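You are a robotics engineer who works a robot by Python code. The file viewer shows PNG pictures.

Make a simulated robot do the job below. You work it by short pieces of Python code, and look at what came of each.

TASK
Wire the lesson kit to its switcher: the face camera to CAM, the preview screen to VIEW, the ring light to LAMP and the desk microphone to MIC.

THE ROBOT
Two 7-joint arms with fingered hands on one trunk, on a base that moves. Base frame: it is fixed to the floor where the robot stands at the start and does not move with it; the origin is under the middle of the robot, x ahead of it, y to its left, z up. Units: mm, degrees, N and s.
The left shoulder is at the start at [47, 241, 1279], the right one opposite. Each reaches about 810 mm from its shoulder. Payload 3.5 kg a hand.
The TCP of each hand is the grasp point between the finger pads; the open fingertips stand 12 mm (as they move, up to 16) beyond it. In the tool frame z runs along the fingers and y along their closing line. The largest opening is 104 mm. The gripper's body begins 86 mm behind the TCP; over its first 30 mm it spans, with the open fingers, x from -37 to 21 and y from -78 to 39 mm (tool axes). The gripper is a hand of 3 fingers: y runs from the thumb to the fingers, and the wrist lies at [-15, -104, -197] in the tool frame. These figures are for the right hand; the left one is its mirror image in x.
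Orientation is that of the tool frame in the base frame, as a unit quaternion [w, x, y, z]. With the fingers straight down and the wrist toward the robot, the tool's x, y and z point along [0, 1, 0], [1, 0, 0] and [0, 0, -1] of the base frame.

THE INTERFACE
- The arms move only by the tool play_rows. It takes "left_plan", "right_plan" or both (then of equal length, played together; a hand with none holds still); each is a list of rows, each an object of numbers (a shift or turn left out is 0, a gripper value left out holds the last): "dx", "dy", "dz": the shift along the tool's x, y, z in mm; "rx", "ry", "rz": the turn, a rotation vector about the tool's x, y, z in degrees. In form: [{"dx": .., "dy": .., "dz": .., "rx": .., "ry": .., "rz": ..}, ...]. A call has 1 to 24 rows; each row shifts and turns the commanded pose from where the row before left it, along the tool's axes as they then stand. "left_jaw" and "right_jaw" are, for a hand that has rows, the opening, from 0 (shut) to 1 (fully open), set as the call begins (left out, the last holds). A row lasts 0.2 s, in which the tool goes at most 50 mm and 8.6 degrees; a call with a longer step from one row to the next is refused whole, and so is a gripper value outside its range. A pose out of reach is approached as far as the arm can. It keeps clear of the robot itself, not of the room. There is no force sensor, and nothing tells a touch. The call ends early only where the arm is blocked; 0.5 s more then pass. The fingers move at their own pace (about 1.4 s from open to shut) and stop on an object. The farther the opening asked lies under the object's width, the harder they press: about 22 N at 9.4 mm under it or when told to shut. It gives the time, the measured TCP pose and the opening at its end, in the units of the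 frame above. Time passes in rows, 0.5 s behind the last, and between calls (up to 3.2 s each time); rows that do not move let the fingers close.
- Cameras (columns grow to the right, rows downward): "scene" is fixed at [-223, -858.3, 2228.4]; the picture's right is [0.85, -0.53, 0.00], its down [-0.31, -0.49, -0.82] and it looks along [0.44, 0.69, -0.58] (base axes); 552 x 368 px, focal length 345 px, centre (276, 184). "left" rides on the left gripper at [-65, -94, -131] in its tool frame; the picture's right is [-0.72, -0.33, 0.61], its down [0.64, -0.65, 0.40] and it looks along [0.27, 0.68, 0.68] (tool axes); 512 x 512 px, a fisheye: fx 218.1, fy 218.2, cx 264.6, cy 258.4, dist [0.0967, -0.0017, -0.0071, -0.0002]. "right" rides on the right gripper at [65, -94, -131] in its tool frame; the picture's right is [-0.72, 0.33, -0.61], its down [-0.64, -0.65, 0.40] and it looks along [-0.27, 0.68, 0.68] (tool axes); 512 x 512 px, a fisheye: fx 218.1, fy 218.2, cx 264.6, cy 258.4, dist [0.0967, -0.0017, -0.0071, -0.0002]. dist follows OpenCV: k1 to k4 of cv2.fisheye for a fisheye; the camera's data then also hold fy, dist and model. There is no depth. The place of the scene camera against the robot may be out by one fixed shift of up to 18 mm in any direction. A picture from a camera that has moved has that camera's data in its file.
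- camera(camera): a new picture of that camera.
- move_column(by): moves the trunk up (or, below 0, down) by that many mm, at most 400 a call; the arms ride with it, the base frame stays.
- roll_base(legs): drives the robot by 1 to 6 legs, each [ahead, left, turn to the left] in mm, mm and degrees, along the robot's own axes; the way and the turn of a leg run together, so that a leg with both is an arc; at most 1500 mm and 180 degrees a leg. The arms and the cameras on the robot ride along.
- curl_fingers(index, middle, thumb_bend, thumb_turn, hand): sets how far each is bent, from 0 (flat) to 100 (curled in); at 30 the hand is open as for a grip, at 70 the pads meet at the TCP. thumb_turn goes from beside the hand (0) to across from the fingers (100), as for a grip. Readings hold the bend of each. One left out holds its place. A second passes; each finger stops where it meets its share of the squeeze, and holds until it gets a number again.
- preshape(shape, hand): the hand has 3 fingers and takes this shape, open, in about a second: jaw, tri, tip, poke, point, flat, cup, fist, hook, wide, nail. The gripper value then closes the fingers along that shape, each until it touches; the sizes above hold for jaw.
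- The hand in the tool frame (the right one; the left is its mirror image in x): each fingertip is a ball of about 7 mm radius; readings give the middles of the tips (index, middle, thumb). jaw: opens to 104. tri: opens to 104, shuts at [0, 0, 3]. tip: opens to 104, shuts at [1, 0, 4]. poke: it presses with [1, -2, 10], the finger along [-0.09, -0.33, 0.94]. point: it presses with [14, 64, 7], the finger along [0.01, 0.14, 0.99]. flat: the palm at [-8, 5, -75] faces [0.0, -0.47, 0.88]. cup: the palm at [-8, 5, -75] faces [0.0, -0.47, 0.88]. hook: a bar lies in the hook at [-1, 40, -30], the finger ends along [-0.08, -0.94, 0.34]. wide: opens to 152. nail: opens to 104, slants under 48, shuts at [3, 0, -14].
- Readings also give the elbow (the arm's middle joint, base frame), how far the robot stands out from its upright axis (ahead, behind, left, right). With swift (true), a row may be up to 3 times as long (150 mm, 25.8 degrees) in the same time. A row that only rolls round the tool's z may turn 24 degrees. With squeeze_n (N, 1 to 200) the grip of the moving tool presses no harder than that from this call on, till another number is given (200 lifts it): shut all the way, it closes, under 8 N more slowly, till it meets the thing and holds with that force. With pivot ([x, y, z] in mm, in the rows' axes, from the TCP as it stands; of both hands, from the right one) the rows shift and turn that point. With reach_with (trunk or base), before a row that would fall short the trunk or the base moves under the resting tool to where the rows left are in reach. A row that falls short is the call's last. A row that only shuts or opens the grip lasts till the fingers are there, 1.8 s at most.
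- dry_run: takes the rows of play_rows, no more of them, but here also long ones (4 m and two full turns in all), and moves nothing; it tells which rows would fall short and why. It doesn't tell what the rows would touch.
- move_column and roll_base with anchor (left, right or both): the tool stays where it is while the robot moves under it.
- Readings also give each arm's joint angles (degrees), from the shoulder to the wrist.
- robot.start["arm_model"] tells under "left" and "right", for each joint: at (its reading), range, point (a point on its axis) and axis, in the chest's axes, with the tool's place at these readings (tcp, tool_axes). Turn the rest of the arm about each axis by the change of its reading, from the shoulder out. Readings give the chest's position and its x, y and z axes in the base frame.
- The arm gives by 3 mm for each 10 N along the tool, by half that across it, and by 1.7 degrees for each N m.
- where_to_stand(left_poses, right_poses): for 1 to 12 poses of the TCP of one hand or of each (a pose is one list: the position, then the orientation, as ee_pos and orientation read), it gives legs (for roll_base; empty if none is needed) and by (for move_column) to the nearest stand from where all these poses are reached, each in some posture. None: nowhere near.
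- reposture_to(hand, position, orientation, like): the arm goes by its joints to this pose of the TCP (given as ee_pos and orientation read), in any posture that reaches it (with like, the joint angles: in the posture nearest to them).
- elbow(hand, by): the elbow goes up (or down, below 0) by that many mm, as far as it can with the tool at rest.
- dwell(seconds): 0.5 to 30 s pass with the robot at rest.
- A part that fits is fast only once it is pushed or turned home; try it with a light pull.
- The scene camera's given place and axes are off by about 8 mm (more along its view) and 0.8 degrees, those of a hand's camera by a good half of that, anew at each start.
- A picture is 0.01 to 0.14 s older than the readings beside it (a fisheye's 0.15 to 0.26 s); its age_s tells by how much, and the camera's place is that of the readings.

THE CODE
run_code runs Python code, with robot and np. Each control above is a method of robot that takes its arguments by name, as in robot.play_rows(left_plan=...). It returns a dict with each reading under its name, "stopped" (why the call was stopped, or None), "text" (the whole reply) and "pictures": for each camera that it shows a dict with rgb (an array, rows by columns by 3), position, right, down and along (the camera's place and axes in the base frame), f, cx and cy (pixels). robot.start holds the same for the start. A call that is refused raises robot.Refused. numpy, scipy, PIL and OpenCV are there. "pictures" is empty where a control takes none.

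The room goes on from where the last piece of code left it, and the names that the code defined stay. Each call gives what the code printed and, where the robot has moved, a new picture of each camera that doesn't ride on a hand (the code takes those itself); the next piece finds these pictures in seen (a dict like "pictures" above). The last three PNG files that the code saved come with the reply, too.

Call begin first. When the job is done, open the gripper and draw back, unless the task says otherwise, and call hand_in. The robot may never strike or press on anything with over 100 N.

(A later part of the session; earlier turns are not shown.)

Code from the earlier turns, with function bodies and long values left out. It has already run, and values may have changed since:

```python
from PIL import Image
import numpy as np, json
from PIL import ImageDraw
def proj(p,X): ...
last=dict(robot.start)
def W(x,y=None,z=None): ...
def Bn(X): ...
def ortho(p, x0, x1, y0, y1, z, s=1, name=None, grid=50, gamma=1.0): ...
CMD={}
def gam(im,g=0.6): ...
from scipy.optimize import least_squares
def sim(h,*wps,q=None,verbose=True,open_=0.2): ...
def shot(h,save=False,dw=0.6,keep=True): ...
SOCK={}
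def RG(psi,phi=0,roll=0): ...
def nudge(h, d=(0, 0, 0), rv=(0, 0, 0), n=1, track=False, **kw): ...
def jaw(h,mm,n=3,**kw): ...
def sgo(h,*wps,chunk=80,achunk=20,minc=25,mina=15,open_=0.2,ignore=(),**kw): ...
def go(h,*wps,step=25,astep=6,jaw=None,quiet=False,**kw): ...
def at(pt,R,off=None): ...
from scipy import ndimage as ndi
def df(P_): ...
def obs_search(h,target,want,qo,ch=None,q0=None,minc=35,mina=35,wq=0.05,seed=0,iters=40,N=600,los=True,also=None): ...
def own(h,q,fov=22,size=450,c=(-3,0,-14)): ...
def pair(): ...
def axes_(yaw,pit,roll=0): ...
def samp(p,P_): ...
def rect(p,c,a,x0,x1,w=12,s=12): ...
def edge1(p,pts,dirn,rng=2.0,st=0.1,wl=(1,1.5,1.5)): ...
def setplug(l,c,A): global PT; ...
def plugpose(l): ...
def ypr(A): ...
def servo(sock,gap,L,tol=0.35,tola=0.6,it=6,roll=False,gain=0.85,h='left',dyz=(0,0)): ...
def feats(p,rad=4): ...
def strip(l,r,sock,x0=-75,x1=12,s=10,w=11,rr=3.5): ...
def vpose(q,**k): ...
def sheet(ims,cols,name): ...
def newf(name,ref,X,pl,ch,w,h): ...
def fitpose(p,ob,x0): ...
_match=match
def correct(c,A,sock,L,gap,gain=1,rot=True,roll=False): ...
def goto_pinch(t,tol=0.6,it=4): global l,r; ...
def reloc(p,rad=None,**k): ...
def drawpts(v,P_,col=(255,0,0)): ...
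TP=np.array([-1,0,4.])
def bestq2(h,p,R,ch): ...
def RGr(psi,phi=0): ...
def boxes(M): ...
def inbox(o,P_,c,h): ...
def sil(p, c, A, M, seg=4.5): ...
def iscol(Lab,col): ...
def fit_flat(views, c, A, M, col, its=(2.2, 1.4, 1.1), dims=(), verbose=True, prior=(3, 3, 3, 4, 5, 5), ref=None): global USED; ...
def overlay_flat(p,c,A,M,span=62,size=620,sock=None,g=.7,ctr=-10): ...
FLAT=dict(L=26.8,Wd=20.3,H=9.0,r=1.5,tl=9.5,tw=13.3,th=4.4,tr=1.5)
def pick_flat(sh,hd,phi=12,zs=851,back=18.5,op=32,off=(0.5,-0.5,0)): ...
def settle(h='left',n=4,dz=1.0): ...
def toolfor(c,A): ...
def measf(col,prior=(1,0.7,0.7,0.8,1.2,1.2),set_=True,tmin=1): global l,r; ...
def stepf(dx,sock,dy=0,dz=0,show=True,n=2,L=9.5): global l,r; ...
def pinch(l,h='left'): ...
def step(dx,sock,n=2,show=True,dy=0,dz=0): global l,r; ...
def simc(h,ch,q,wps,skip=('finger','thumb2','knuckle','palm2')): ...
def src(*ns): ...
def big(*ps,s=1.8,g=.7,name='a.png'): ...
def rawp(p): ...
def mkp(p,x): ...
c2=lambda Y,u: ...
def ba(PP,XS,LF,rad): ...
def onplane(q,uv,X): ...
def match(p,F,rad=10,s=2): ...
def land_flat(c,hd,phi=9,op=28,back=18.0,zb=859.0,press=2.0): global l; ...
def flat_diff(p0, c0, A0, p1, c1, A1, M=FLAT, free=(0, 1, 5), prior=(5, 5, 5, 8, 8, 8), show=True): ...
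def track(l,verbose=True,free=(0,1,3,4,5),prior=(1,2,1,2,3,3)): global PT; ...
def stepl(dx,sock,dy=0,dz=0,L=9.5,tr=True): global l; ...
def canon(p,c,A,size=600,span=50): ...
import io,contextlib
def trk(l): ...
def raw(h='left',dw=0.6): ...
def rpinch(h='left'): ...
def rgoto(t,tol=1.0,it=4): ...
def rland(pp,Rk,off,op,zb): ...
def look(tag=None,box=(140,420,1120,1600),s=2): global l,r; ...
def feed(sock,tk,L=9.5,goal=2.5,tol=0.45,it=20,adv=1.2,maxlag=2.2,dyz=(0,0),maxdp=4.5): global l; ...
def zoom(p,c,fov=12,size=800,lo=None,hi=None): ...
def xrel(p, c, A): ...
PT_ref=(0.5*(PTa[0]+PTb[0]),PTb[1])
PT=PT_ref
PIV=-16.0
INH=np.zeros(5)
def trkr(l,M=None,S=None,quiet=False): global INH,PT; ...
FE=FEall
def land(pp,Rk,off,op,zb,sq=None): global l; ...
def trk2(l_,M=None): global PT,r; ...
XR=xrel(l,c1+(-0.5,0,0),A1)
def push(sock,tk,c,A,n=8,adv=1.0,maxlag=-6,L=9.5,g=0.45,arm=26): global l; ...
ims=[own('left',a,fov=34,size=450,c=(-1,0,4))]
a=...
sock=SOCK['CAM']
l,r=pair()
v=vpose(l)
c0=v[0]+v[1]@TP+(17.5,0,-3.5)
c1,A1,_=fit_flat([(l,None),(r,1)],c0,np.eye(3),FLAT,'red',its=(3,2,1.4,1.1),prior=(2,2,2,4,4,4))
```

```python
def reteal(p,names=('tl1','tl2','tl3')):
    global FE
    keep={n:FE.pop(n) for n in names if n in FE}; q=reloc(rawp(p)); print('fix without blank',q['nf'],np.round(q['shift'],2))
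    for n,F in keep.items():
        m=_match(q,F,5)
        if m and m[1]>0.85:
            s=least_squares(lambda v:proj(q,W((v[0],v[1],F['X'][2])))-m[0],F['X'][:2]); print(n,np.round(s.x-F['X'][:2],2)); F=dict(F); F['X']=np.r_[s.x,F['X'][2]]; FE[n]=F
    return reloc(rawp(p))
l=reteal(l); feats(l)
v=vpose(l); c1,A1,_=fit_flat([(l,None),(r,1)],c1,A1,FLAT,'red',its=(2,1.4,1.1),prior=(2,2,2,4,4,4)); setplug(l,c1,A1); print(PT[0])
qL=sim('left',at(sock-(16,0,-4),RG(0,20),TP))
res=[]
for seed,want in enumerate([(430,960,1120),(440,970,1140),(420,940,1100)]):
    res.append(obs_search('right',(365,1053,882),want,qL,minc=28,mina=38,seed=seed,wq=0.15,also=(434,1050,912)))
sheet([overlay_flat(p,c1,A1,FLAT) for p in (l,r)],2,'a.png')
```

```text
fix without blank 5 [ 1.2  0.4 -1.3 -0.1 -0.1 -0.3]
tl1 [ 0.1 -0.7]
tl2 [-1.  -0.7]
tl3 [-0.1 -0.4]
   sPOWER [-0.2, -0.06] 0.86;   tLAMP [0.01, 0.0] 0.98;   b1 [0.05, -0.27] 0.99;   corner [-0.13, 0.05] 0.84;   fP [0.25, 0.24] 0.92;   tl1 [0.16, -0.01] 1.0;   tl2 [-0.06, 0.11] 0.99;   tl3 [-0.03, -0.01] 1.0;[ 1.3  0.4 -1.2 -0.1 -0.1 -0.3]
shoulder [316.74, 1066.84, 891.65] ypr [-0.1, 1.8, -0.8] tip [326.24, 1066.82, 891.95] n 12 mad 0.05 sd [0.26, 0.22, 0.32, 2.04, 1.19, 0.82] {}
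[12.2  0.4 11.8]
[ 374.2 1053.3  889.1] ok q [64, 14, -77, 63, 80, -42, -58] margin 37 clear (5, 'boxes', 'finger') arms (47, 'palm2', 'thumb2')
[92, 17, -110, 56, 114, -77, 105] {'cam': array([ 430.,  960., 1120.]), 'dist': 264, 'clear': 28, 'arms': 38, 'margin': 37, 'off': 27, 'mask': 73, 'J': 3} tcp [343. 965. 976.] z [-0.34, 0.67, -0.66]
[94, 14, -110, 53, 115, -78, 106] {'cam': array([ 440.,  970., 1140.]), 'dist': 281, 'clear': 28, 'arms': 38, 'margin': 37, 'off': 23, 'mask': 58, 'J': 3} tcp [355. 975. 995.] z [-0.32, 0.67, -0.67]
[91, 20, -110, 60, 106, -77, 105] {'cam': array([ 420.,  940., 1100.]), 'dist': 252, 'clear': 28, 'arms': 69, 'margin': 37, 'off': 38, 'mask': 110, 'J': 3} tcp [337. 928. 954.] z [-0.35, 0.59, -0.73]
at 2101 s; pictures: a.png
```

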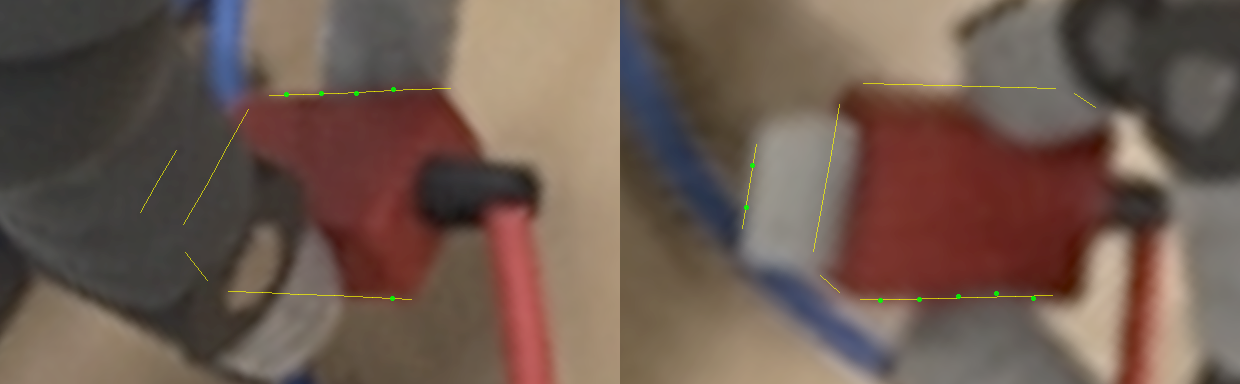

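```python
qO,PO,RO=res[2]
sim('right',(PO+(0,0,8),RO)); sgo('right',(PO+(0,0,8),RO),chunk=25,achunk=6,minc=20)
sgo('left',toolfor((345,1056,890),np.eye(3)),minc=15,chunk=30,ignore=('table','boxes'),step=8)
l=servo(sock,20,9.5,tol=0.8,tola=1.2,it=2,roll=True)
l,r=pair(); c,A,_=plugpose(l); print(l['nf'],r['nf']); feats(l)
def fmodel(p,c,A):
    n=np.cross(A[:,0],c-Bn(p['position'])); n/=np.linalg.norm(n); ny,nz=abs(n@A[:,1]),abs(n@A[:,2]); M=FLAT
    hb=ny*M['Wd']/2+nz*M['H']/2-M['r']*(ny+nz-1); ht=ny*M['tw']/2+nz*M['th']/2-M['tr']*(ny+nz-1)
    return {'pin':(0,9.5,ht,ht),'body':(-26.8,0,hb,hb),'rel':(-37,-27,2.5,3.6)}
def ovf(p,c,A,s=11,x0=-48,x1=30,w=16):
    M=fmodel(p,c,A); im,n=rect(p,c,A[:,0],x0,x1,w,s); I=Image.fromarray(gam(im,.6)); d=ImageDraw.Draw(I,'RGBA')
    for k,(xa,xb,ra,rb) in M.items():
        for sg in (1,-1): d.line([((xa-x0)*s,(w-sg*ra)*s),((xb-x0)*s,(w-sg*rb)*s)],fill=(0,255,255,170))
    for x in range(-40,x1,10): d.text(((x-x0)*s,0),str(x),fill=(255,255,0)); d.line([((x-x0)*s,0),((x-x0)*s,12)],fill=(255,255,0))
    d.text((2,2*w*s-12),p['hand']+' n=%s'%np.round(n,2),fill=(255,255,0)); return np.array(I)
sheet([ovf(p,c,A) for p in (l,r)],2,'a.png'); big(l,r,name='b.png')
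```

```text
[336.5 927.9 962.3] ok q [93, 20, -111, 61, 108, -77, 105] margin 36 clear (22, 'mic', 'palm2') arms (92, 'knuckle', 'thumb2')
right at [338.5 925.3 961.4] err [ 2.  -2.6 -0.9] w 0.0 q [92, 20, -110, 60, 107, -77, 105] min clear (21, 'mic', 'palm2')
left at [ 327.8 1057.5  898.1] err [-2.   1.2  0.7] w 13.9 q [63, 21, -78, 79, 71, -44, -44] min clear (106, 'ring', 'wrist')
  tip err [-16.17, 5.33, 9.92] ypr [0.1, 0.7, -0.2]
  tip err [3.72, -0.31, -0.13] ypr [-0.8, 0.3, -0.7]
  tip err [-0.41, -0.14, 0.1] ypr [-0.1, 0.4, -0.3]
4 4
   tLAMP [0.02, 0.03] 0.92;   b1 [0.05, -0.34] 0.99;   corner [-0.07, 0.03] 0.81;   fP [0.06, 0.11] 0.91;[ 1.8  0.5 -1.2 -0.1 -0.1 -0.3]
at 2108 s; pictures: scene, a.png, b.png
```

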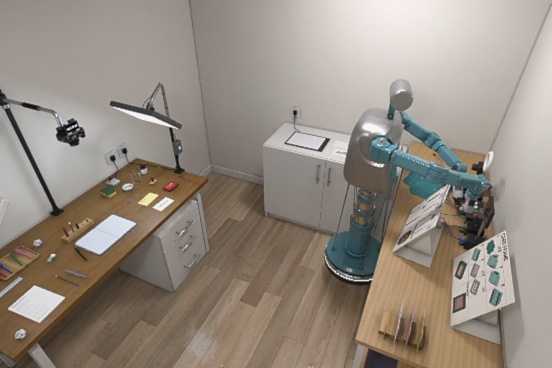

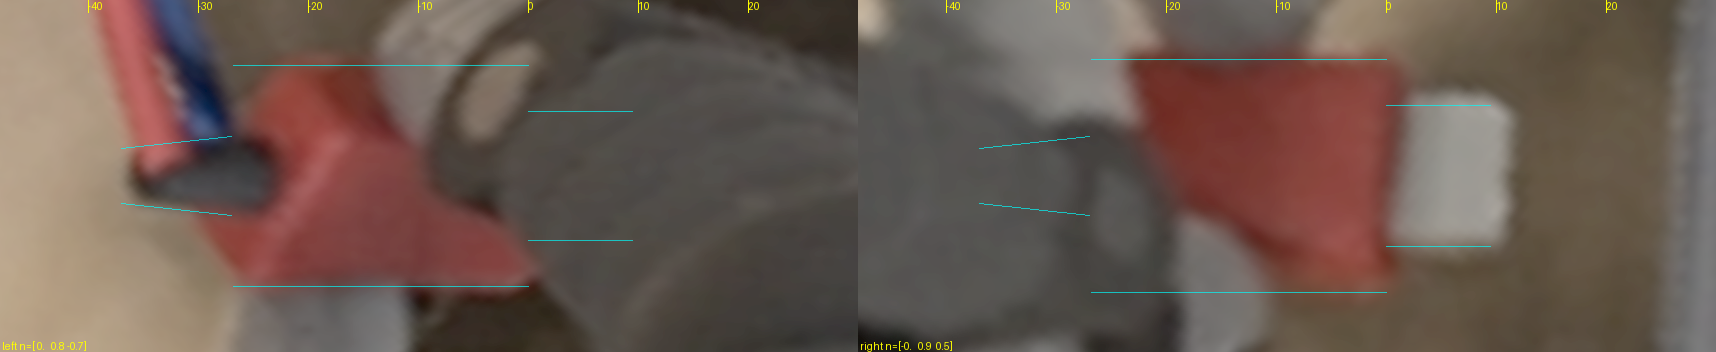

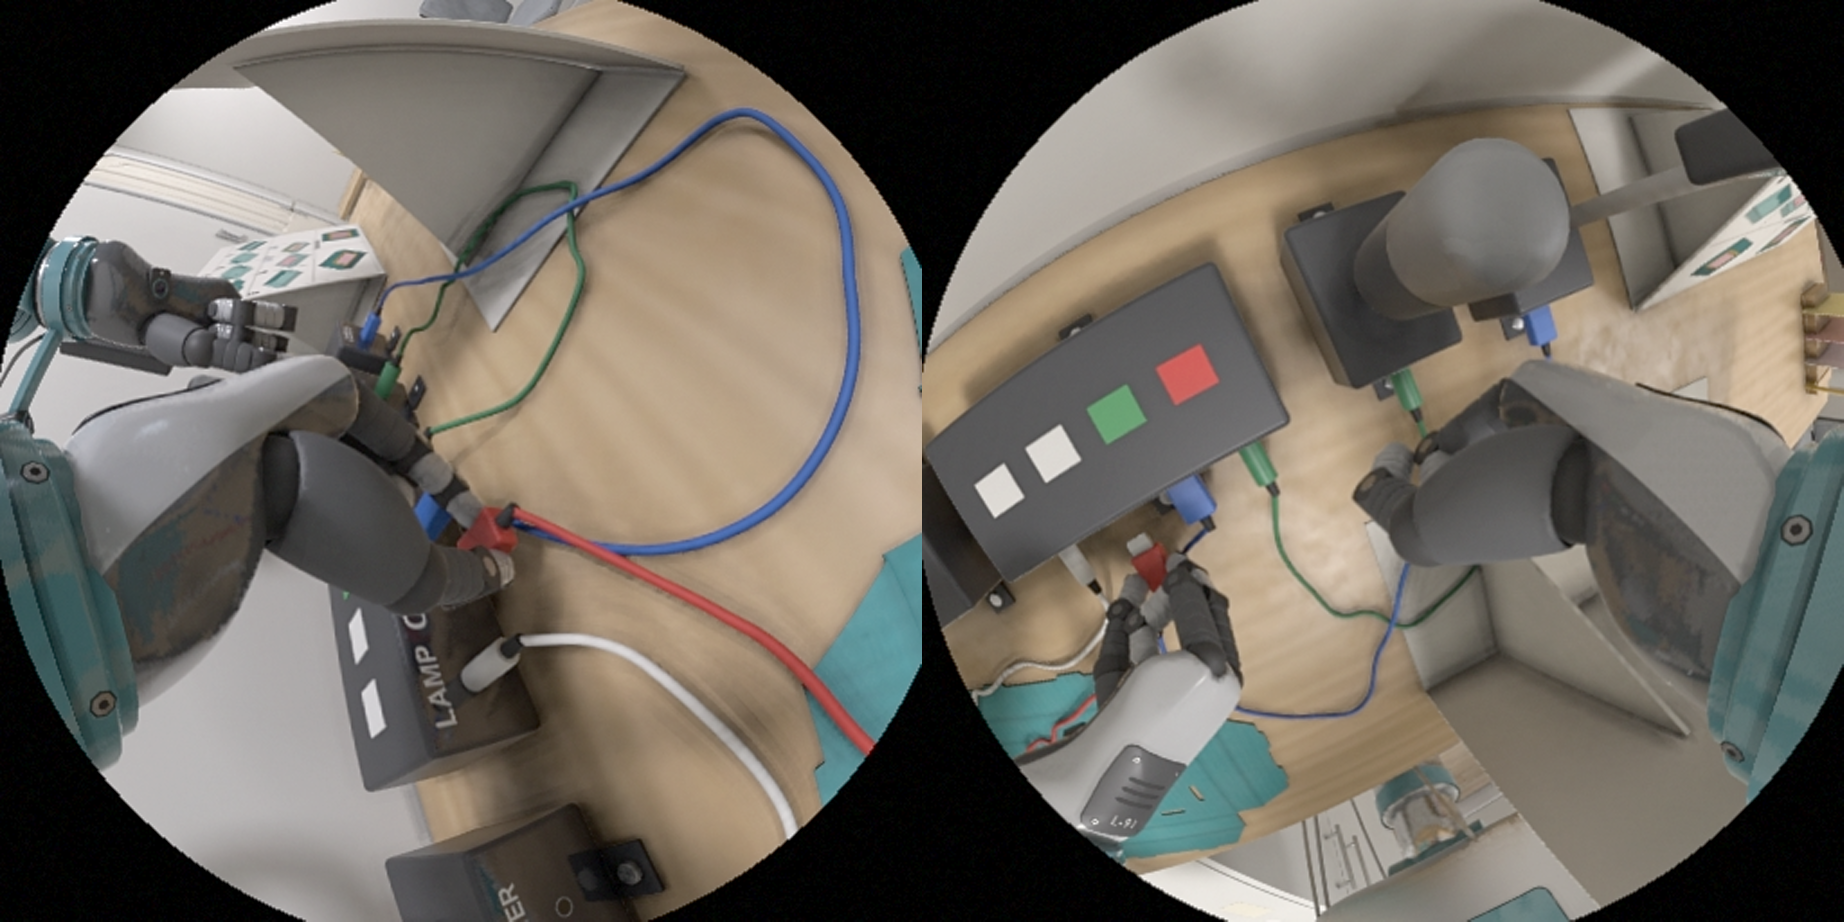

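```python
print(r['shift'])
SLf=[('bodyL',-1,-9,-5),('bodyL',-1,-5,-1),('bodyL',1,-21,-16),('bodyL',-1,-24,-13),('rel',1,-29,-26),('rel',-1,-31,-26)]
SRf=[('pinR',1,2.5,5.5),('pinR',1,5.5,9),('pinR',-1,2.5,5.5),('pinR',-1,5.5,9),('bodyR',1,-6,-1),('bodyR',1,-22,-19)]
ROLL=0.0; HID=5.5
def trkf(l_,verbose=False):
    global r,PT
    r=reloc(shot('right',keep=False,dw=0)); c,A,v=plugpose(l_); y=ypr(A); lim=sock[0]-HID-c[0]
    ML,MR=fmodel(l_,c,A),fmodel(r,c,A); g=lambda t,e:(t[0],t[1],t[2]+e,t[3]+e)
    M={'pin':(0,9.5,0,0),'bodyL':g(ML['body'],0.7),'bodyR':g(MR['body'],0.7),'pinR':g(MR['pin'],0.85),'rel':(-37,-27,2.5,3.5)}
    SR_=[s for s in SRf if s[3]<lim]
    with contextlib.redirect_stdout(sys.stdout if verbose else io.StringIO()): c1,yy,pp=fit_round2([(l_,SLf),(r,SR_)],c,y[0],y[1],M,its=(1.8,1.2),prior=(0.05,1.5,1.0,1.0,2.0),verbose=verbose)
    A=axes_(yy,pp,y[2]); im,n=rect(r,c1,A[:,0],-6,7,3,10); gch=im.astype(float).mean(0); rd=(gch[:,0]-gch[:,1])/(gch.sum(1)+10); d=np.gradient(ndi.gaussian_filter1d(rd,4)); xs=-6+np.argmin(d)/10
    dx=xs-XS0 if (c1[0]+xs<sock[0]-HID-1.5 and XS0 is not None) else xrel(l_,c1,A)[0]-XR[0]
    if abs(dx)<4: c1=c1+A[:,0]*dx
    setplug(l_,c1,A); P=v[0]
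    print('tip',np.round(c1+A[:,0]*9.5-sock,2).tolist(),'yp',np.round([yy,pp],1).tolist(),'| PT',np.round(PT[0],1).tolist(),'w',last['left_width'],'lag',np.round(P-CMD['left'][0],1).tolist(),l_['nf'],r['nf'],len(SR_),round(xs,1)); return c1,A
import sys
c=c+(1.2,0,0); setplug(l,c,A); XR=xrel(l,c,A); XS0=None; print(XR)
c,A=trkf(l,True)
c,A=feed(sock,trkf,goal=2.2,maxlag=2.5,maxdp=6)
sheet([ovf(p,c,A) for p in (l,r)],2,'a.png')
```

```text
[ 2.  -0.9  0.6  0.  -0.   0.2]
(np.float64(-21.8), np.float64(-37.6))
lbodyL-1@-9:-0.07 lbodyL-1@-5:0.06 lbodyL+1@-21:-0.35 lbodyL-1@-24:0.58 lrel+1@-29:-0.03 lrel-1@-31:0.02 rpinR+1@2:-0.09 rpinR+1@5:-0.37 rpinR-1@2:0.48 rpinR-1@5:0.67 rbodyR+1@-6:-0.51 rbodyR+1@-22:0.07
shoulder [361.86, 1053.67, 880.7] yaw 0.84 pit 0.11 tip [371.36, 1053.81, 880.72] sd [0.05, 0.11, 0.16, 0.37, 0.51]
tip [-19.06, 0.48, -0.27] yp [0.8, 0.1] | PT [13.4, 0.0, 12.5] w 13.9 lag [3.2, 2.4, 0.6] 4 4 6 -0.7
tip [-20.64, 0.43, -0.17] yp [0.9, 0.5] | PT [11.8, 0.1, 11.9] w 13.9 lag [3.3, 2.4, 0.6] 4 4 6 -1.1
tip [-13.37, 0.75, -0.46] yp [0.7, 2.1] | PT [14.1, 0.1, 12.6] w 13.9 lag [5.2, 3.4, -0.0] 4 4 6 -1.7
tip [-14.13, 0.04, -0.61] yp [1.2, 1.0] | PT [13.7, 0.1, 12.8] w 13.9 lag [1.7, 2.7, 0.0] 5 4 6 -1.9
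tip [-10.9, -0.3, -0.54] yp [0.7, 0.8] | PT [13.8, 0.3, 12.9] w 13.9 lag [1.8, 2.5, -0.1] 5 4 6 -1.1
tip [-8.41, -2.34, 0.55] yp [0.3, 1.1] | PT [13.0, 1.4, 12.8] w 11.5 lag [2.1, 1.5, 0.8] 5 4 6 -0.5
tip [-5.63, -0.25, -0.59] yp [0.5, 0.7] | PT [12.7, 1.3, 12.9] w 12.0 lag [2.2, 2.5, 0.2] 4 4 6 0.4
tip [-3.63, 0.47, 1.76] yp [1.3, -0.3] | PT [12.1, 0.8, 12.4] w 11.9 lag [1.9, 2.4, 2.2] 4 4 4 0.7
tip [-0.4, 1.05, -0.24] yp [2.5, 3.0] | PT [12.9, 0.7, 13.1] w 12.1 lag [2.9, 2.8, 0.8] 4 4 2 0.9
tip [-2.86, 0.14, -1.03] yp [1.3, -0.6] | PT [11.9, 0.6, 13.0] w 12.1 lag [2.5, 2.4, 0.8] 5 4 4 -0.1
tip [-3.02, 0.39, -1.05] yp [1.9, -0.2] | PT [11.6, 0.5, 13.1] w 10.9 lag [1.3, 2.5, 0.4] 5 4 4 0.9
tip [-0.46, 0.43, -0.51] yp [3.1, 0.2] | PT [11.8, 0.7, 13.8] w 10.9 lag [2.3, 2.8, 0.9] 4 4 2 0.8
tip [-2.18, 0.71, -0.39] yp [1.9, -0.7] | PT [11.3, 0.5, 13.3] w 10.9 lag [2.2, 3.4, 0.6] 4 4 4 0.5
tip [-0.11, -0.51, -0.01] yp [2.1, -1.5] | PT [12.7, 0.3, 14.2] w 13.2 lag [2.0, 2.2, 1.3] 5 4 4 1.5
tip [-2.86, -0.77, 0.41] yp [0.4, -1.7] | PT [12.2, 0.2, 13.4] w 13.2 lag [1.0, 2.0, 1.2] 5 4 4 -0.3
tip [-1.27, 0.11, -0.64] yp [0.8, -0.6] | PT [12.5, 0.3, 13.4] w 13.2 lag [1.1, 2.5, 0.1] 5 4 4 0.1
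tip [-0.47, -0.12, -0.78] yp [1.0, -3.7] | PT [12.1, 0.3, 14.2] w 13.2 lag [2.0, 2.2, 1.0] 5 4 2 0.4
tip [-1.71, 0.28, 1.5] yp [0.3, -0.9] | PT [12.4, 0.2, 13.3] w 13.2 lag [1.7, 2.7, 1.5] 5 4 4 0.2
tip [-1.34, -0.16, 0.69] yp [0.1, -1.4] | PT [12.3, 0.4, 13.6] w 13.2 lag [2.1, 2.6, 1.8] 5 4 2 0.2
tip [-1.31, -0.12, 0.51] yp [-0.2, -1.8] | PT [12.3, 0.5, 13.6] w 13.2 lag [2.1, 2.6, 2.1] 5 4 2 0.0
tip [-0.11, 0.69, -1.16] yp [0.1, -2.2] | PT [12.4, 0.5, 14.0] w 13.2 lag [3.1, 3.4, 1.1] 4 4 2 0.0
at 2133 s; pictures: scene, a.png
```

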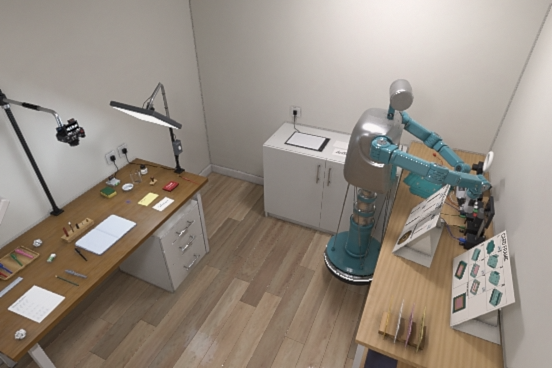

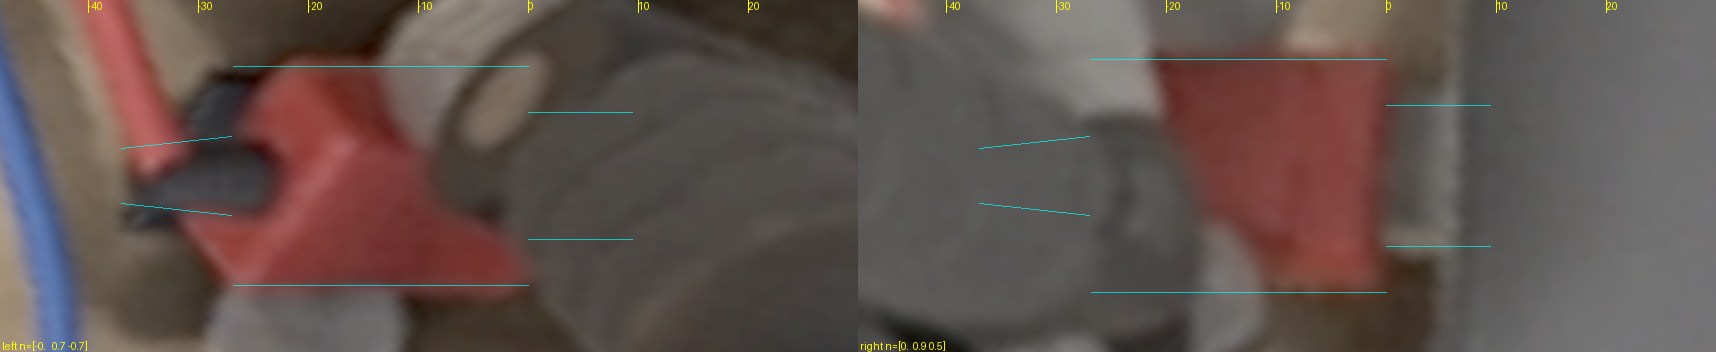

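```python
nudge('left',(-4,-0.3,0.5),n=2,track=True); l,r=pair()
def track2(views,M,prior=(1.5,1.5,0.5,1.5,3),xfun=None,verbose=False):
    global PT,INH
    l_=views[0][0]; P,R=vpose(l_); c0=P+R@PT_ref[0]; A0=R@PT_ref[1]; y0=ypr(A0); pv=c0+A0[:,0]*PIV; x=INH.copy()
    def ps(x): A=axes_(y0[0]+x[3],y0[1]+x[4],y0[2]); return pv+x[:3]-A[:,0]*PIV,A
    for rng in (2.0,1.3,1.1):
        c,A=ps(x); a=A[:,0]; rows=[];rhs=[];wt=[];nm=[]; MM=M(c,A) if callable(M) else M
        for p,S in views:
            o=Bn(p['position']); n=np.cross(a,c-o); n/=np.linalg.norm(n)
            for sec,sg,xa,xb in S:
                if p['hand']=='right' and c[0]+xb>sock[0]-HID: continue
                x0,x1,r0,r1=MM[sec]; xs=np.linspace(xa,xb,int(abs(xb-xa)*2)+2); rs=r0+(r1-r0)*(xs-x0)/(x1-x0); f=edge1(p,c+xs[:,None]*a+sg*rs[:,None]*n,n,rng)
                if f is None or f[1]<1.5: continue
                xm=xs.mean()-PIV; rows.append(np.r_[n,np.radians(xm)*(n@A[:,1]),np.radians(xm)*(n@A[:,2])]); rhs.append(f[0]-BIAS.get((p['hand'][0],sec,sg,xa),0)); wt.append(min(1,f[1]/6)/0.18); nm.append((p['hand'][0],sec,sg,xa))
        for p,u in (xfun(c,A) if xfun else []):
            o=Bn(p['position']); v=(c-o)/np.linalg.norm(c-o); e=a-v*(a@v); e/=(e@a)
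            if abs(u)<4: rows.append(np.r_[e,0,0]); rhs.append(u); wt.append(1/0.4); nm.append((p['hand'][0],'x',0,0))
        rows=np.array(rows);rhs=np.array(rhs);wt=np.array(wt)
        s=least_squares(lambda d:np.r_[(rows@d-rhs)*wt,(x+d)/np.array(prior)],np.zeros(5),loss='soft_l1',f_scale=1.5); x=x+s.x
    INH=x; c,A=ps(x); setplug(l_,c,A); res=rhs-rows@s.x
    if verbose: print(' '.join('%s%s%+d@%d:%.2f'%(*k,v) for k,v in zip(nm,res)))
    print('tip',np.round(c+A[:,0]*9.5-sock,2).tolist(),'yp',np.round(ypr(A)[:2],1).tolist(),'| in hand',np.round(x,1).tolist(),'w',last['left_width'],'lag',np.round(P-CMD['left'][0],1).tolist(),[p['nf'] for p,_ in views],len(rhs)); return c,A
BIAS={}
def xsh(p,c,A):
    im,n=rect(p,c,A[:,0],-6,6,3,10); g=im.astype(float).mean(0); rd=(g[:,0]-g[:,1])/(g.sum(1)+10); return -6+np.argmin(np.gradient(ndi.gaussian_filter1d(rd,4)))/10
SLf=[('bodyL',-1,-9,-5),('bodyL',-1,-5,-1.5),('bodyL',1,-21,-16),('bodyL',-1,-24,-13),('rel',1,-29,-26),('rel',-1,-30,-26)]
SRf=[('pinR',1,2,4),('pinR',1,4,6),('pinR',1,6,9),('pinR',-1,2,4),('pinR',-1,4,6),('pinR',-1,6,9),('bodyR',1,-6,-1),('bodyR',1,-20,-10)]
def trkf(l_,verbose=False,prior=(1.5,1.5,0.5,1.5,3)):
    global r
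    r=reloc(shot('right',keep=False,dw=0))
    def M(c,A):
        ML,MR=fmodel(l_,c,A),fmodel(r,c,A); g=lambda t,e:(t[0],t[1],t[2]+e,t[3]+e)
        return {'bodyL':g(ML['body'],0.65),'bodyR':g(MR['body'],0.55),'pinR':g(MR['pin'],0.6),'rel':(-37,-27,2.5,3.5)}
    return track2([(l_,SLf),(r,SRf)],M,prior,lambda c,A:[(r,xsh(r,c,A)-0.6)] if c[0]<sock[0]-HID-1.5 else [],verbose)
HID=4.5; PIV=-15.0; PT_ref=PT; INH=np.zeros(5)
c,A=trkf(l,True,prior=(2,2,2,3,3)); PT_ref=PT; INH=np.zeros(5)
for k in range(2): l=reloc(shot('left',keep=False,dw=0)); c,A=trkf(l,True)
sheet([ovf(p,c,A) for p in (l,r)],2,'a.png')
```

```text
lbodyL-1@-9:-0.06 lbodyL-1@-5:-0.02 lbodyL+1@-21:-0.09 lbodyL-1@-24:0.42 lrel+1@-29:-0.17 lrel-1@-30:0.00 rpinR+1@2:-0.06 rpinR+1@4:-0.21 rpinR+1@6:-0.32 rpinR-1@2:0.46 rpinR-1@4:0.38 rpinR-1@6:0.21 rbodyR+1@-6:-0.40 rbodyR+1@-20:0.04 rx+0@0:-0.04
tip [-5.17, -0.28, 1.52] yp [1.7, 0.8] | in hand [-0.9, -0.4, 0.4, 1.8, 3.2] w 13.2 lag [4.0, 2.7, 1.0] [5, 4] 15
lbodyL-1@-9:0.02 lbodyL-1@-5:-0.06 lbodyL+1@-21:-0.13 lbodyL-1@-24:0.45 lrel+1@-29:-0.10 lrel-1@-30:-0.03 rpinR+1@2:-0.08 rpinR+1@4:-0.15 rpinR+1@6:-0.28 rpinR-1@2:0.47 rpinR-1@4:0.35 rpinR-1@6:0.12 rbodyR+1@-6:-0.37 rbodyR+1@-20:0.06 rx+0@0:-0.00
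tip [-5.21, -0.34, 1.59] yp [1.7, 1.0] | in hand [-0.0, -0.0, -0.1, -0.0, 0.2] w 13.2 lag [4.0, 2.7, 1.0] [5, 4] 15
lbodyL-1@-9:-0.04 lbodyL-1@-5:-0.01 lbodyL+1@-21:-0.11 lbodyL-1@-24:0.42 lrel+1@-29:-0.12 lrel-1@-30:-0.03 rpinR+1@2:-0.10 rpinR+1@4:-0.21 rpinR+1@6:-0.31 rpinR-1@2:0.51 rpinR-1@4:0.39 rpinR-1@6:0.18 rbodyR+1@-6:-0.35 rbodyR+1@-20:0.06 rx+0@0:-0.01
tip [-5.35, -0.28, 1.49] yp [1.8, 0.9] | in hand [-0.2, -0.0, -0.1, 0.1, 0.1] w 13.2 lag [4.0, 2.7, 1.0] [5, 4] 15
at 2135 s; pictures: scene, a.png
```

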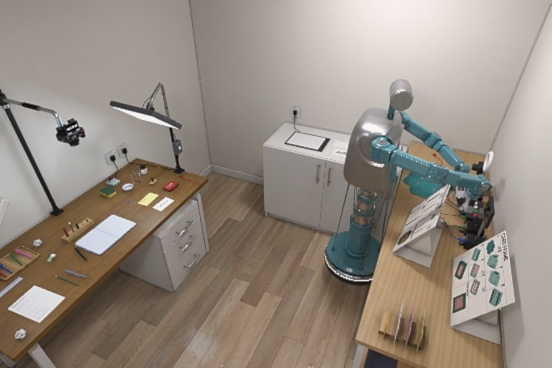

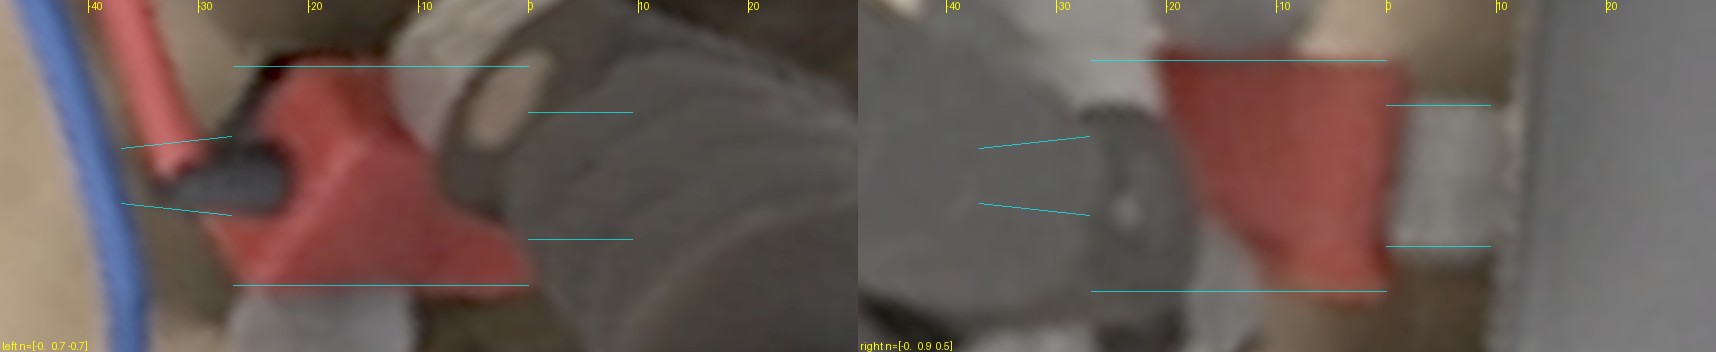

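```python
c,A=feed(sock,trkf,goal=2.2,maxlag=3.0,maxdp=6,tol=0.55,it=14)
sheet([ovf(p,c,A) for p in (l,r)],2,'a.png')
```

```text
tip [-5.23, -0.87, 1.28] yp [1.0, -0.0] | in hand [-0.1, 0.0, 0.0, -0.8, -0.8] w 13.2 lag [4.0, 2.4, 1.1] [5, 4] 15
tip [-3.13, -0.78, 0.89] yp [0.2, -1.0] | in hand [0.4, 0.0, 0.0, -1.7, -1.8] w 13.2 lag [2.9, 2.4, 1.8] [5, 4] 13
tip [-2.18, 0.02, -0.01] yp [1.0, 0.1] | in hand [0.3, -0.1, -0.1, -1.0, -0.7] w 13.2 lag [2.7, 2.6, 1.0] [5, 4] 13
tip [-0.75, -0.69, -0.37] yp [1.2, -1.2] | in hand [0.8, -0.1, -0.1, -0.9, -2.0] w 13.2 lag [2.4, 1.7, 1.1] [5, 4] 11
tip [-0.52, -0.23, -0.48] yp [-0.2, -3.0] | in hand [0.6, -0.3, -0.2, -2.3, -3.9] w 13.2 lag [2.9, 2.7, 1.7] [4, 4] 11
tip [-0.18, 0.36, -0.55] yp [0.1, -0.8] | in hand [0.2, -0.3, -0.2, -1.9, -1.7] w 13.2 lag [2.4, 3.1, 0.5] [4, 4] 11
tip [-0.22, 0.41, 0.05] yp [2.3, -0.2] | in hand [0.9, -0.1, -0.1, 0.1, -1.1] w 13.2 lag [2.7, 2.2, 0.4] [4, 4] 11
tip [-0.12, -0.59, -0.32] yp [0.8, -3.6] | in hand [0.6, -0.3, -0.1, -1.4, -4.4] w 13.2 lag [1.9, 2.2, 1.6] [4, 4] 11
tip [-0.85, -0.06, -0.22] yp [0.6, -3.2] | in hand [0.9, -0.2, -0.1, -1.5, -4.0] w 13.2 lag [1.9, 2.5, 1.3] [4, 4] 11
tip [-0.49, -0.16, -0.11] yp [0.4, -3.9] | in hand [0.9, -0.5, -0.4, -1.6, -4.4] w 13.2 lag [1.1, 2.7, 1.8] [3, 4] 11
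tip [0.84, -0.02, -0.49] yp [2.8, -6.2] | in hand [0.1, -0.7, -0.3, 0.6, -6.9] w 13.7 lag [2.1, 1.9, 2.3] [4, 4] 11
at 2148 s; pictures: scene, a.png
```

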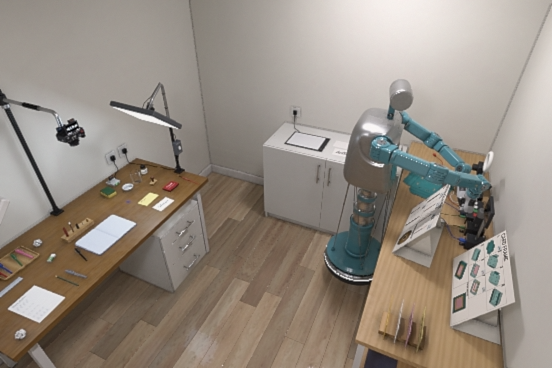

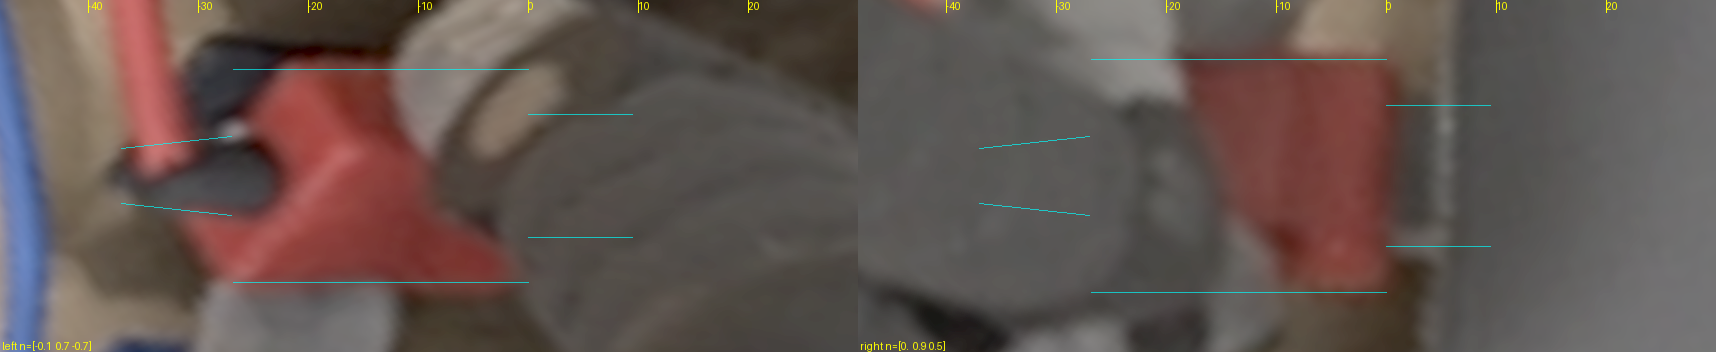

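```python
for d in ((0,0.3,-1.2),(0.6,0,-1.0),(1.0,0,-0.3),(1.0,0,0),(1.0,0,0)):
    nudge('left',d,n=2,track=True); l=reloc(shot('left',keep=False,dw=0.5)); c,A=trkf(l)
sheet([ovf(p,c,A) for p in (l,r)],2,'a.png')
```

```text
tip [0.97, 0.47, -0.29] yp [2.8, -0.6] | in hand [-0.0, -0.8, -0.5, 0.7, -1.4] w 12.4 lag [2.2, 2.1, 1.6] [4, 4] 11
tip [0.95, 0.46, -0.45] yp [2.0, 3.1] | in hand [-0.1, -0.7, -0.6, 0.1, 2.2] w 12.4 lag [1.7, 2.4, 0.9] [4, 4] 11
tip [0.95, 0.37, -0.02] yp [3.0, 2.3] | in hand [-0.2, -0.6, -0.5, 0.9, 1.5] w 12.4 lag [0.8, 1.8, 1.9] [4, 4] 11
tip [1.42, 0.16, -0.38] yp [3.2, 2.4] | in hand [-0.3, -0.6, -0.5, 1.0, 1.7] w 12.3 lag [0.4, 1.5, 1.5] [3, 4] 9
tip [1.31, 0.2, -0.47] yp [2.7, 1.7] | in hand [-0.4, -0.4, -0.3, 0.4, 1.0] w 12.3 lag [-0.6, 1.6, 1.5] [4, 4] 9
at 2154 s; pictures: scene, a.png
```

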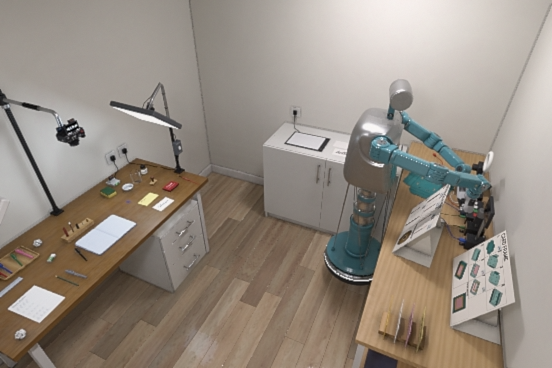

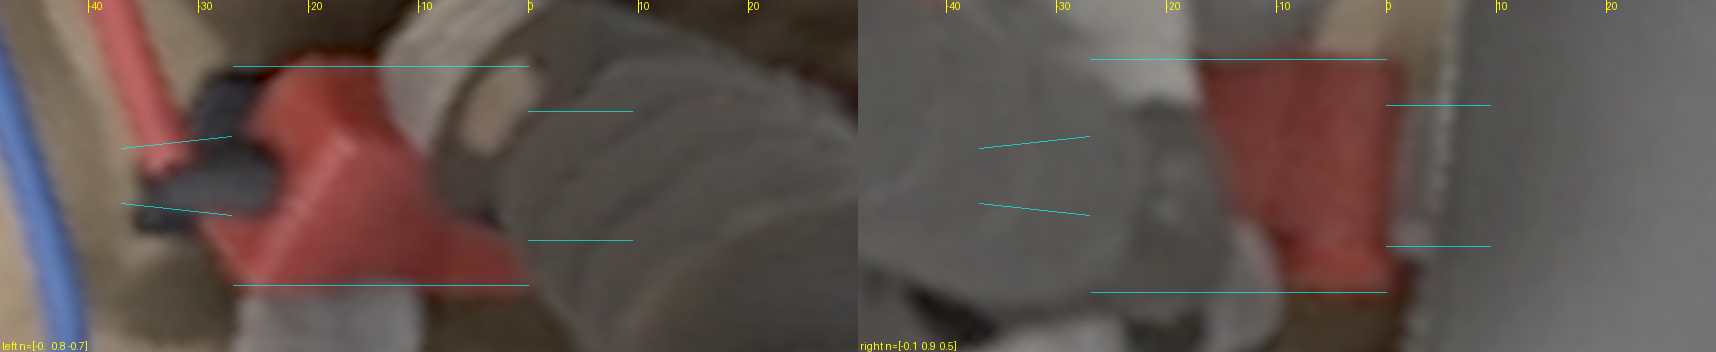

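```python
for k in range(6):
    nudge('left',(1.1,0.15,0.1),n=2,track=True); l=reloc(shot('left',keep=False,dw=0.5)); c,A=trkf(l)
    if (vpose(l)[0]-CMD['left'][0])[0]<-4.2 or abs(ypr(A)[1])>8: break
sheet([ovf(p,c,A) for p in (l,r)]+strip(l,r,sock,x0=-48,x1=30,s=11,w=16),2,'a.png')
```

```text
tip [2.0, 0.25, -0.33] yp [3.3, 3.1] | in hand [-0.4, -0.5, -0.6, 1.1, 2.7] w 12.1 lag [-1.0, 1.3, 1.2] [3, 4] 9
tip [4.46, 0.76, -0.51] yp [1.1, 4.1] | in hand [0.4, -0.3, -1.2, -0.8, 3.5] w 12.2 lag [-0.5, 2.4, 1.1] [3, 4] 8
tip [4.45, 0.47, -0.41] yp [-0.5, 4.0] | in hand [0.4, 0.0, -0.8, -2.7, 3.5] w 12.4 lag [-1.5, 2.3, 0.8] [3, 4] 8
tip [5.32, 0.38, -0.29] yp [-0.7, 4.4] | in hand [0.4, 0.0, -0.8, -2.9, 3.9] w 12.5 lag [-1.7, 2.2, 0.7] [3, 4] 8
tip [5.37, -0.01, -0.64] yp [4.4, 1.8] | in hand [0.2, -1.0, -0.5, 2.3, 1.5] w 11.3 lag [-2.6, 0.4, 1.0] [2, 4] 8
tip [6.42, 0.36, -1.03] yp [2.0, 1.1] | in hand [0.1, -0.5, -0.8, -0.2, 0.7] w 12.2 lag [-2.6, 1.2, 1.1] [2, 4] 7
at 2161 s; pictures: scene, a.png
```

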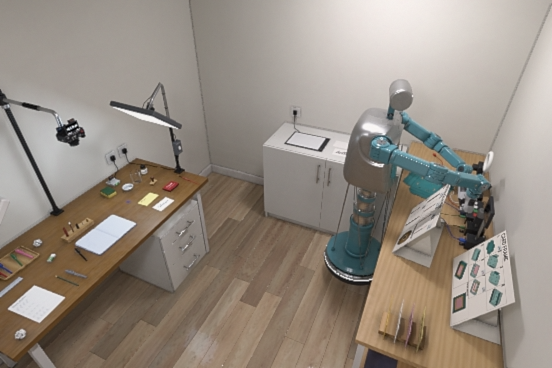

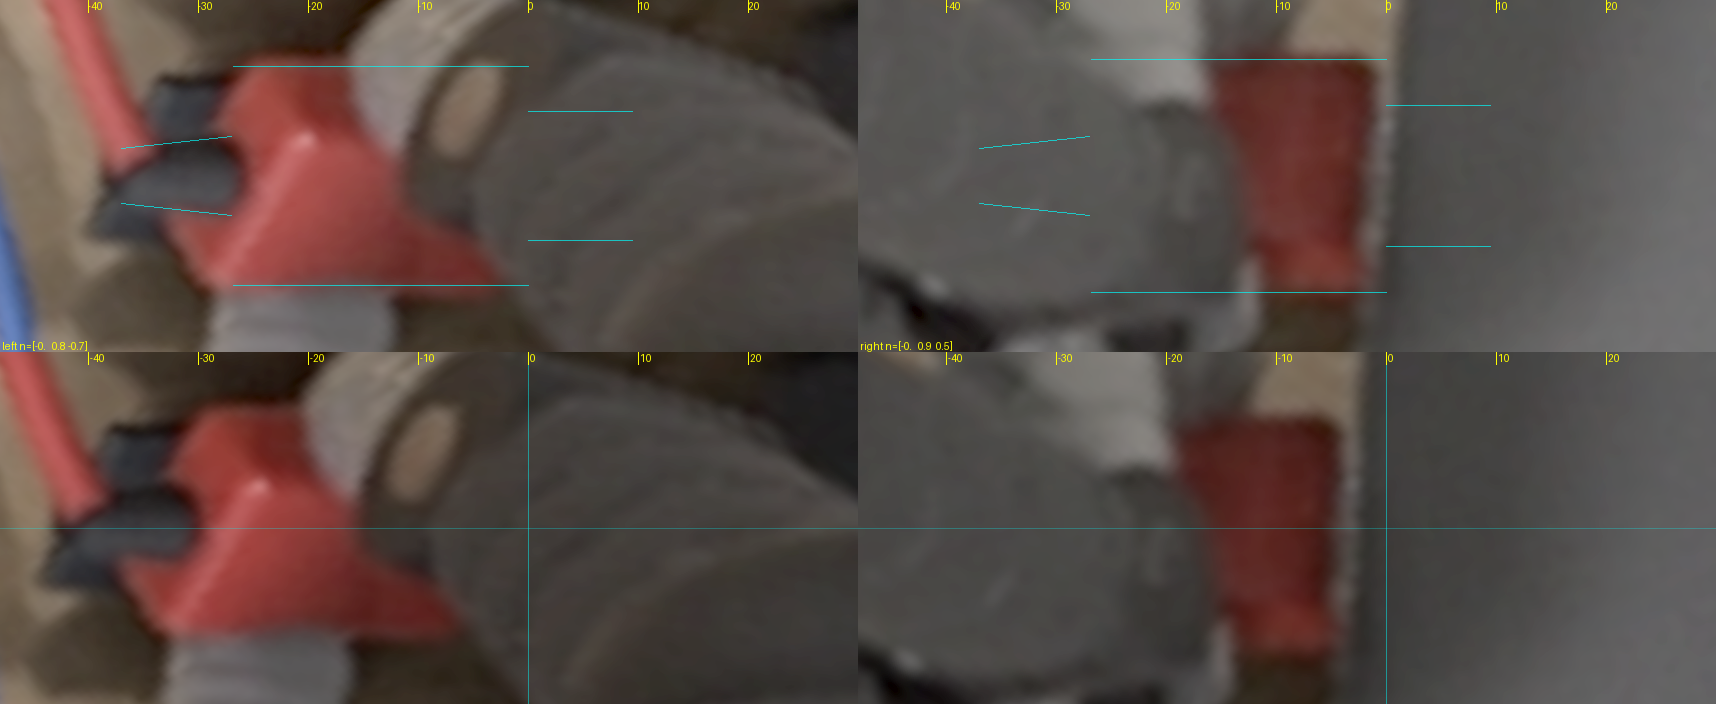

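```python
ims=[]
for k in range(10):
    lg=step(1.2,sock,dy=0.1,dz=0.1,show=(k%3==2))
    if lg<-5.8: break
ims+=strip(l,r,sock,x0=-58,x1=12,s=10,w=15); sheet(ims,2,'a.png')
```

```text
pinch [-17.6   2.    5.2] lag [-3.5  1.4  2. ] 12.2 2
pinch [-15.3   2.4   5.2] lag [-2.4  1.6  1.9] 12.1 2
pinch [-14.6   2.8   4.5] lag [-2.9  1.9  1.1] 12.2 2
pinch [-14.4   2.6   4.7] lag [-3.9  1.6  1.1] 12.2 2
pinch [-14.    2.5   5. ] lag [-4.7  1.4  1.4] 12.2 2
pinch [-13.3   2.1   5.2] lag [-5.2  0.9  1.5] 12.4 2
pinch [-12.7   2.2   5.5] lag [-5.8  1.   1.7] 12.9 2
pinch [-12.2   1.9   5.2] lag [-6.5  0.6  1.3] 12.7 2
at 2171 s; pictures: scene, a.png
```

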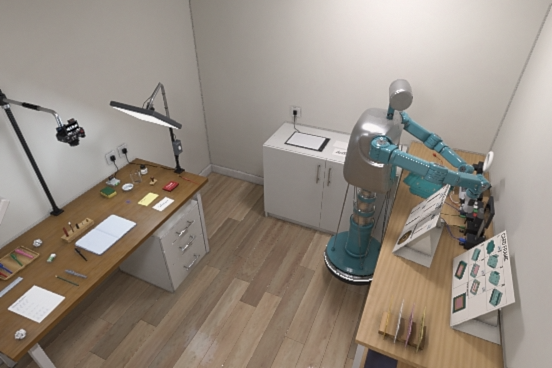

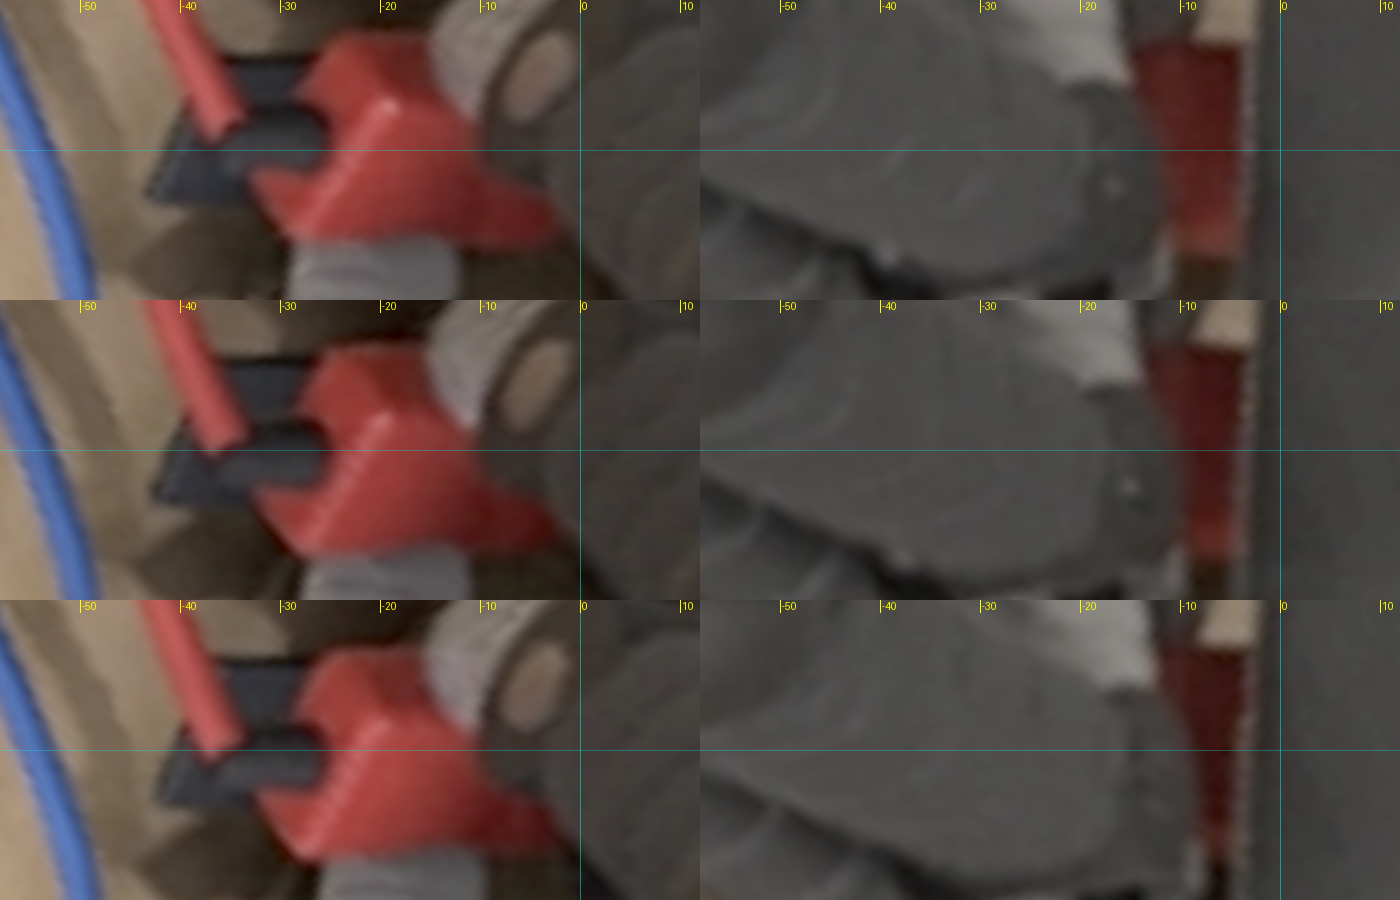

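```python
for d in (-4,-3.5): step(d,sock,show=False,dy=-0.5,dz=-0.2)
jaw('left',27,5); go('left',(CMD['left'][0]+(-5,-1,0),CMD['left'][1]),(CMD['left'][0]+(-12,-1,24),CMD['left'][1]),step=5,quiet=True)
sgo('left',at((335,1075,925),RG(0,14),TP),minc=15,chunk=30,achunk=8,ignore=('table','boxes')); l1,r1=pair()
sgo('left',at((300,1045,925),RG(0,9),TP),minc=15,chunk=30,achunk=8,ignore=('table','boxes')); l,r=pair(); print(l1['nf'],l['nf'])
sheet(strip(l,r,sock,x0=-58,x1=22,s=10,w=17)+strip(l,r,SOCK['VIEW'],x0=-58,x1=22,s=10,w=17)+strip(l1,r1,sock,x0=-58,x1=22,s=10,w=17),2,'a.png'); big(l,r,name='b.png')
```

```text
pinch [-12.5   2.3   4.7] lag [-2.8  1.5  0.9] 13.4 2
pinch [-13.6   2.3   4.7] lag [-0.3  1.9  1.1] 13.2 2
left at [ 336.7 1077.8  929.3] err [1.7 2.8 0.2] w 24.7 q [66, 23, -75, 78, 80, -51, -48] min clear (76, 'ring', 'roll')
left at [ 302.6 1048.   929.1] err [ 2.2  3.  -0. ] w 24.7 q [67, 21, -78, 82, 79, -53, -39] min clear (91, 'ring', 'roll')
6 9
at 2181 s; pictures: scene, a.png, b.png
```

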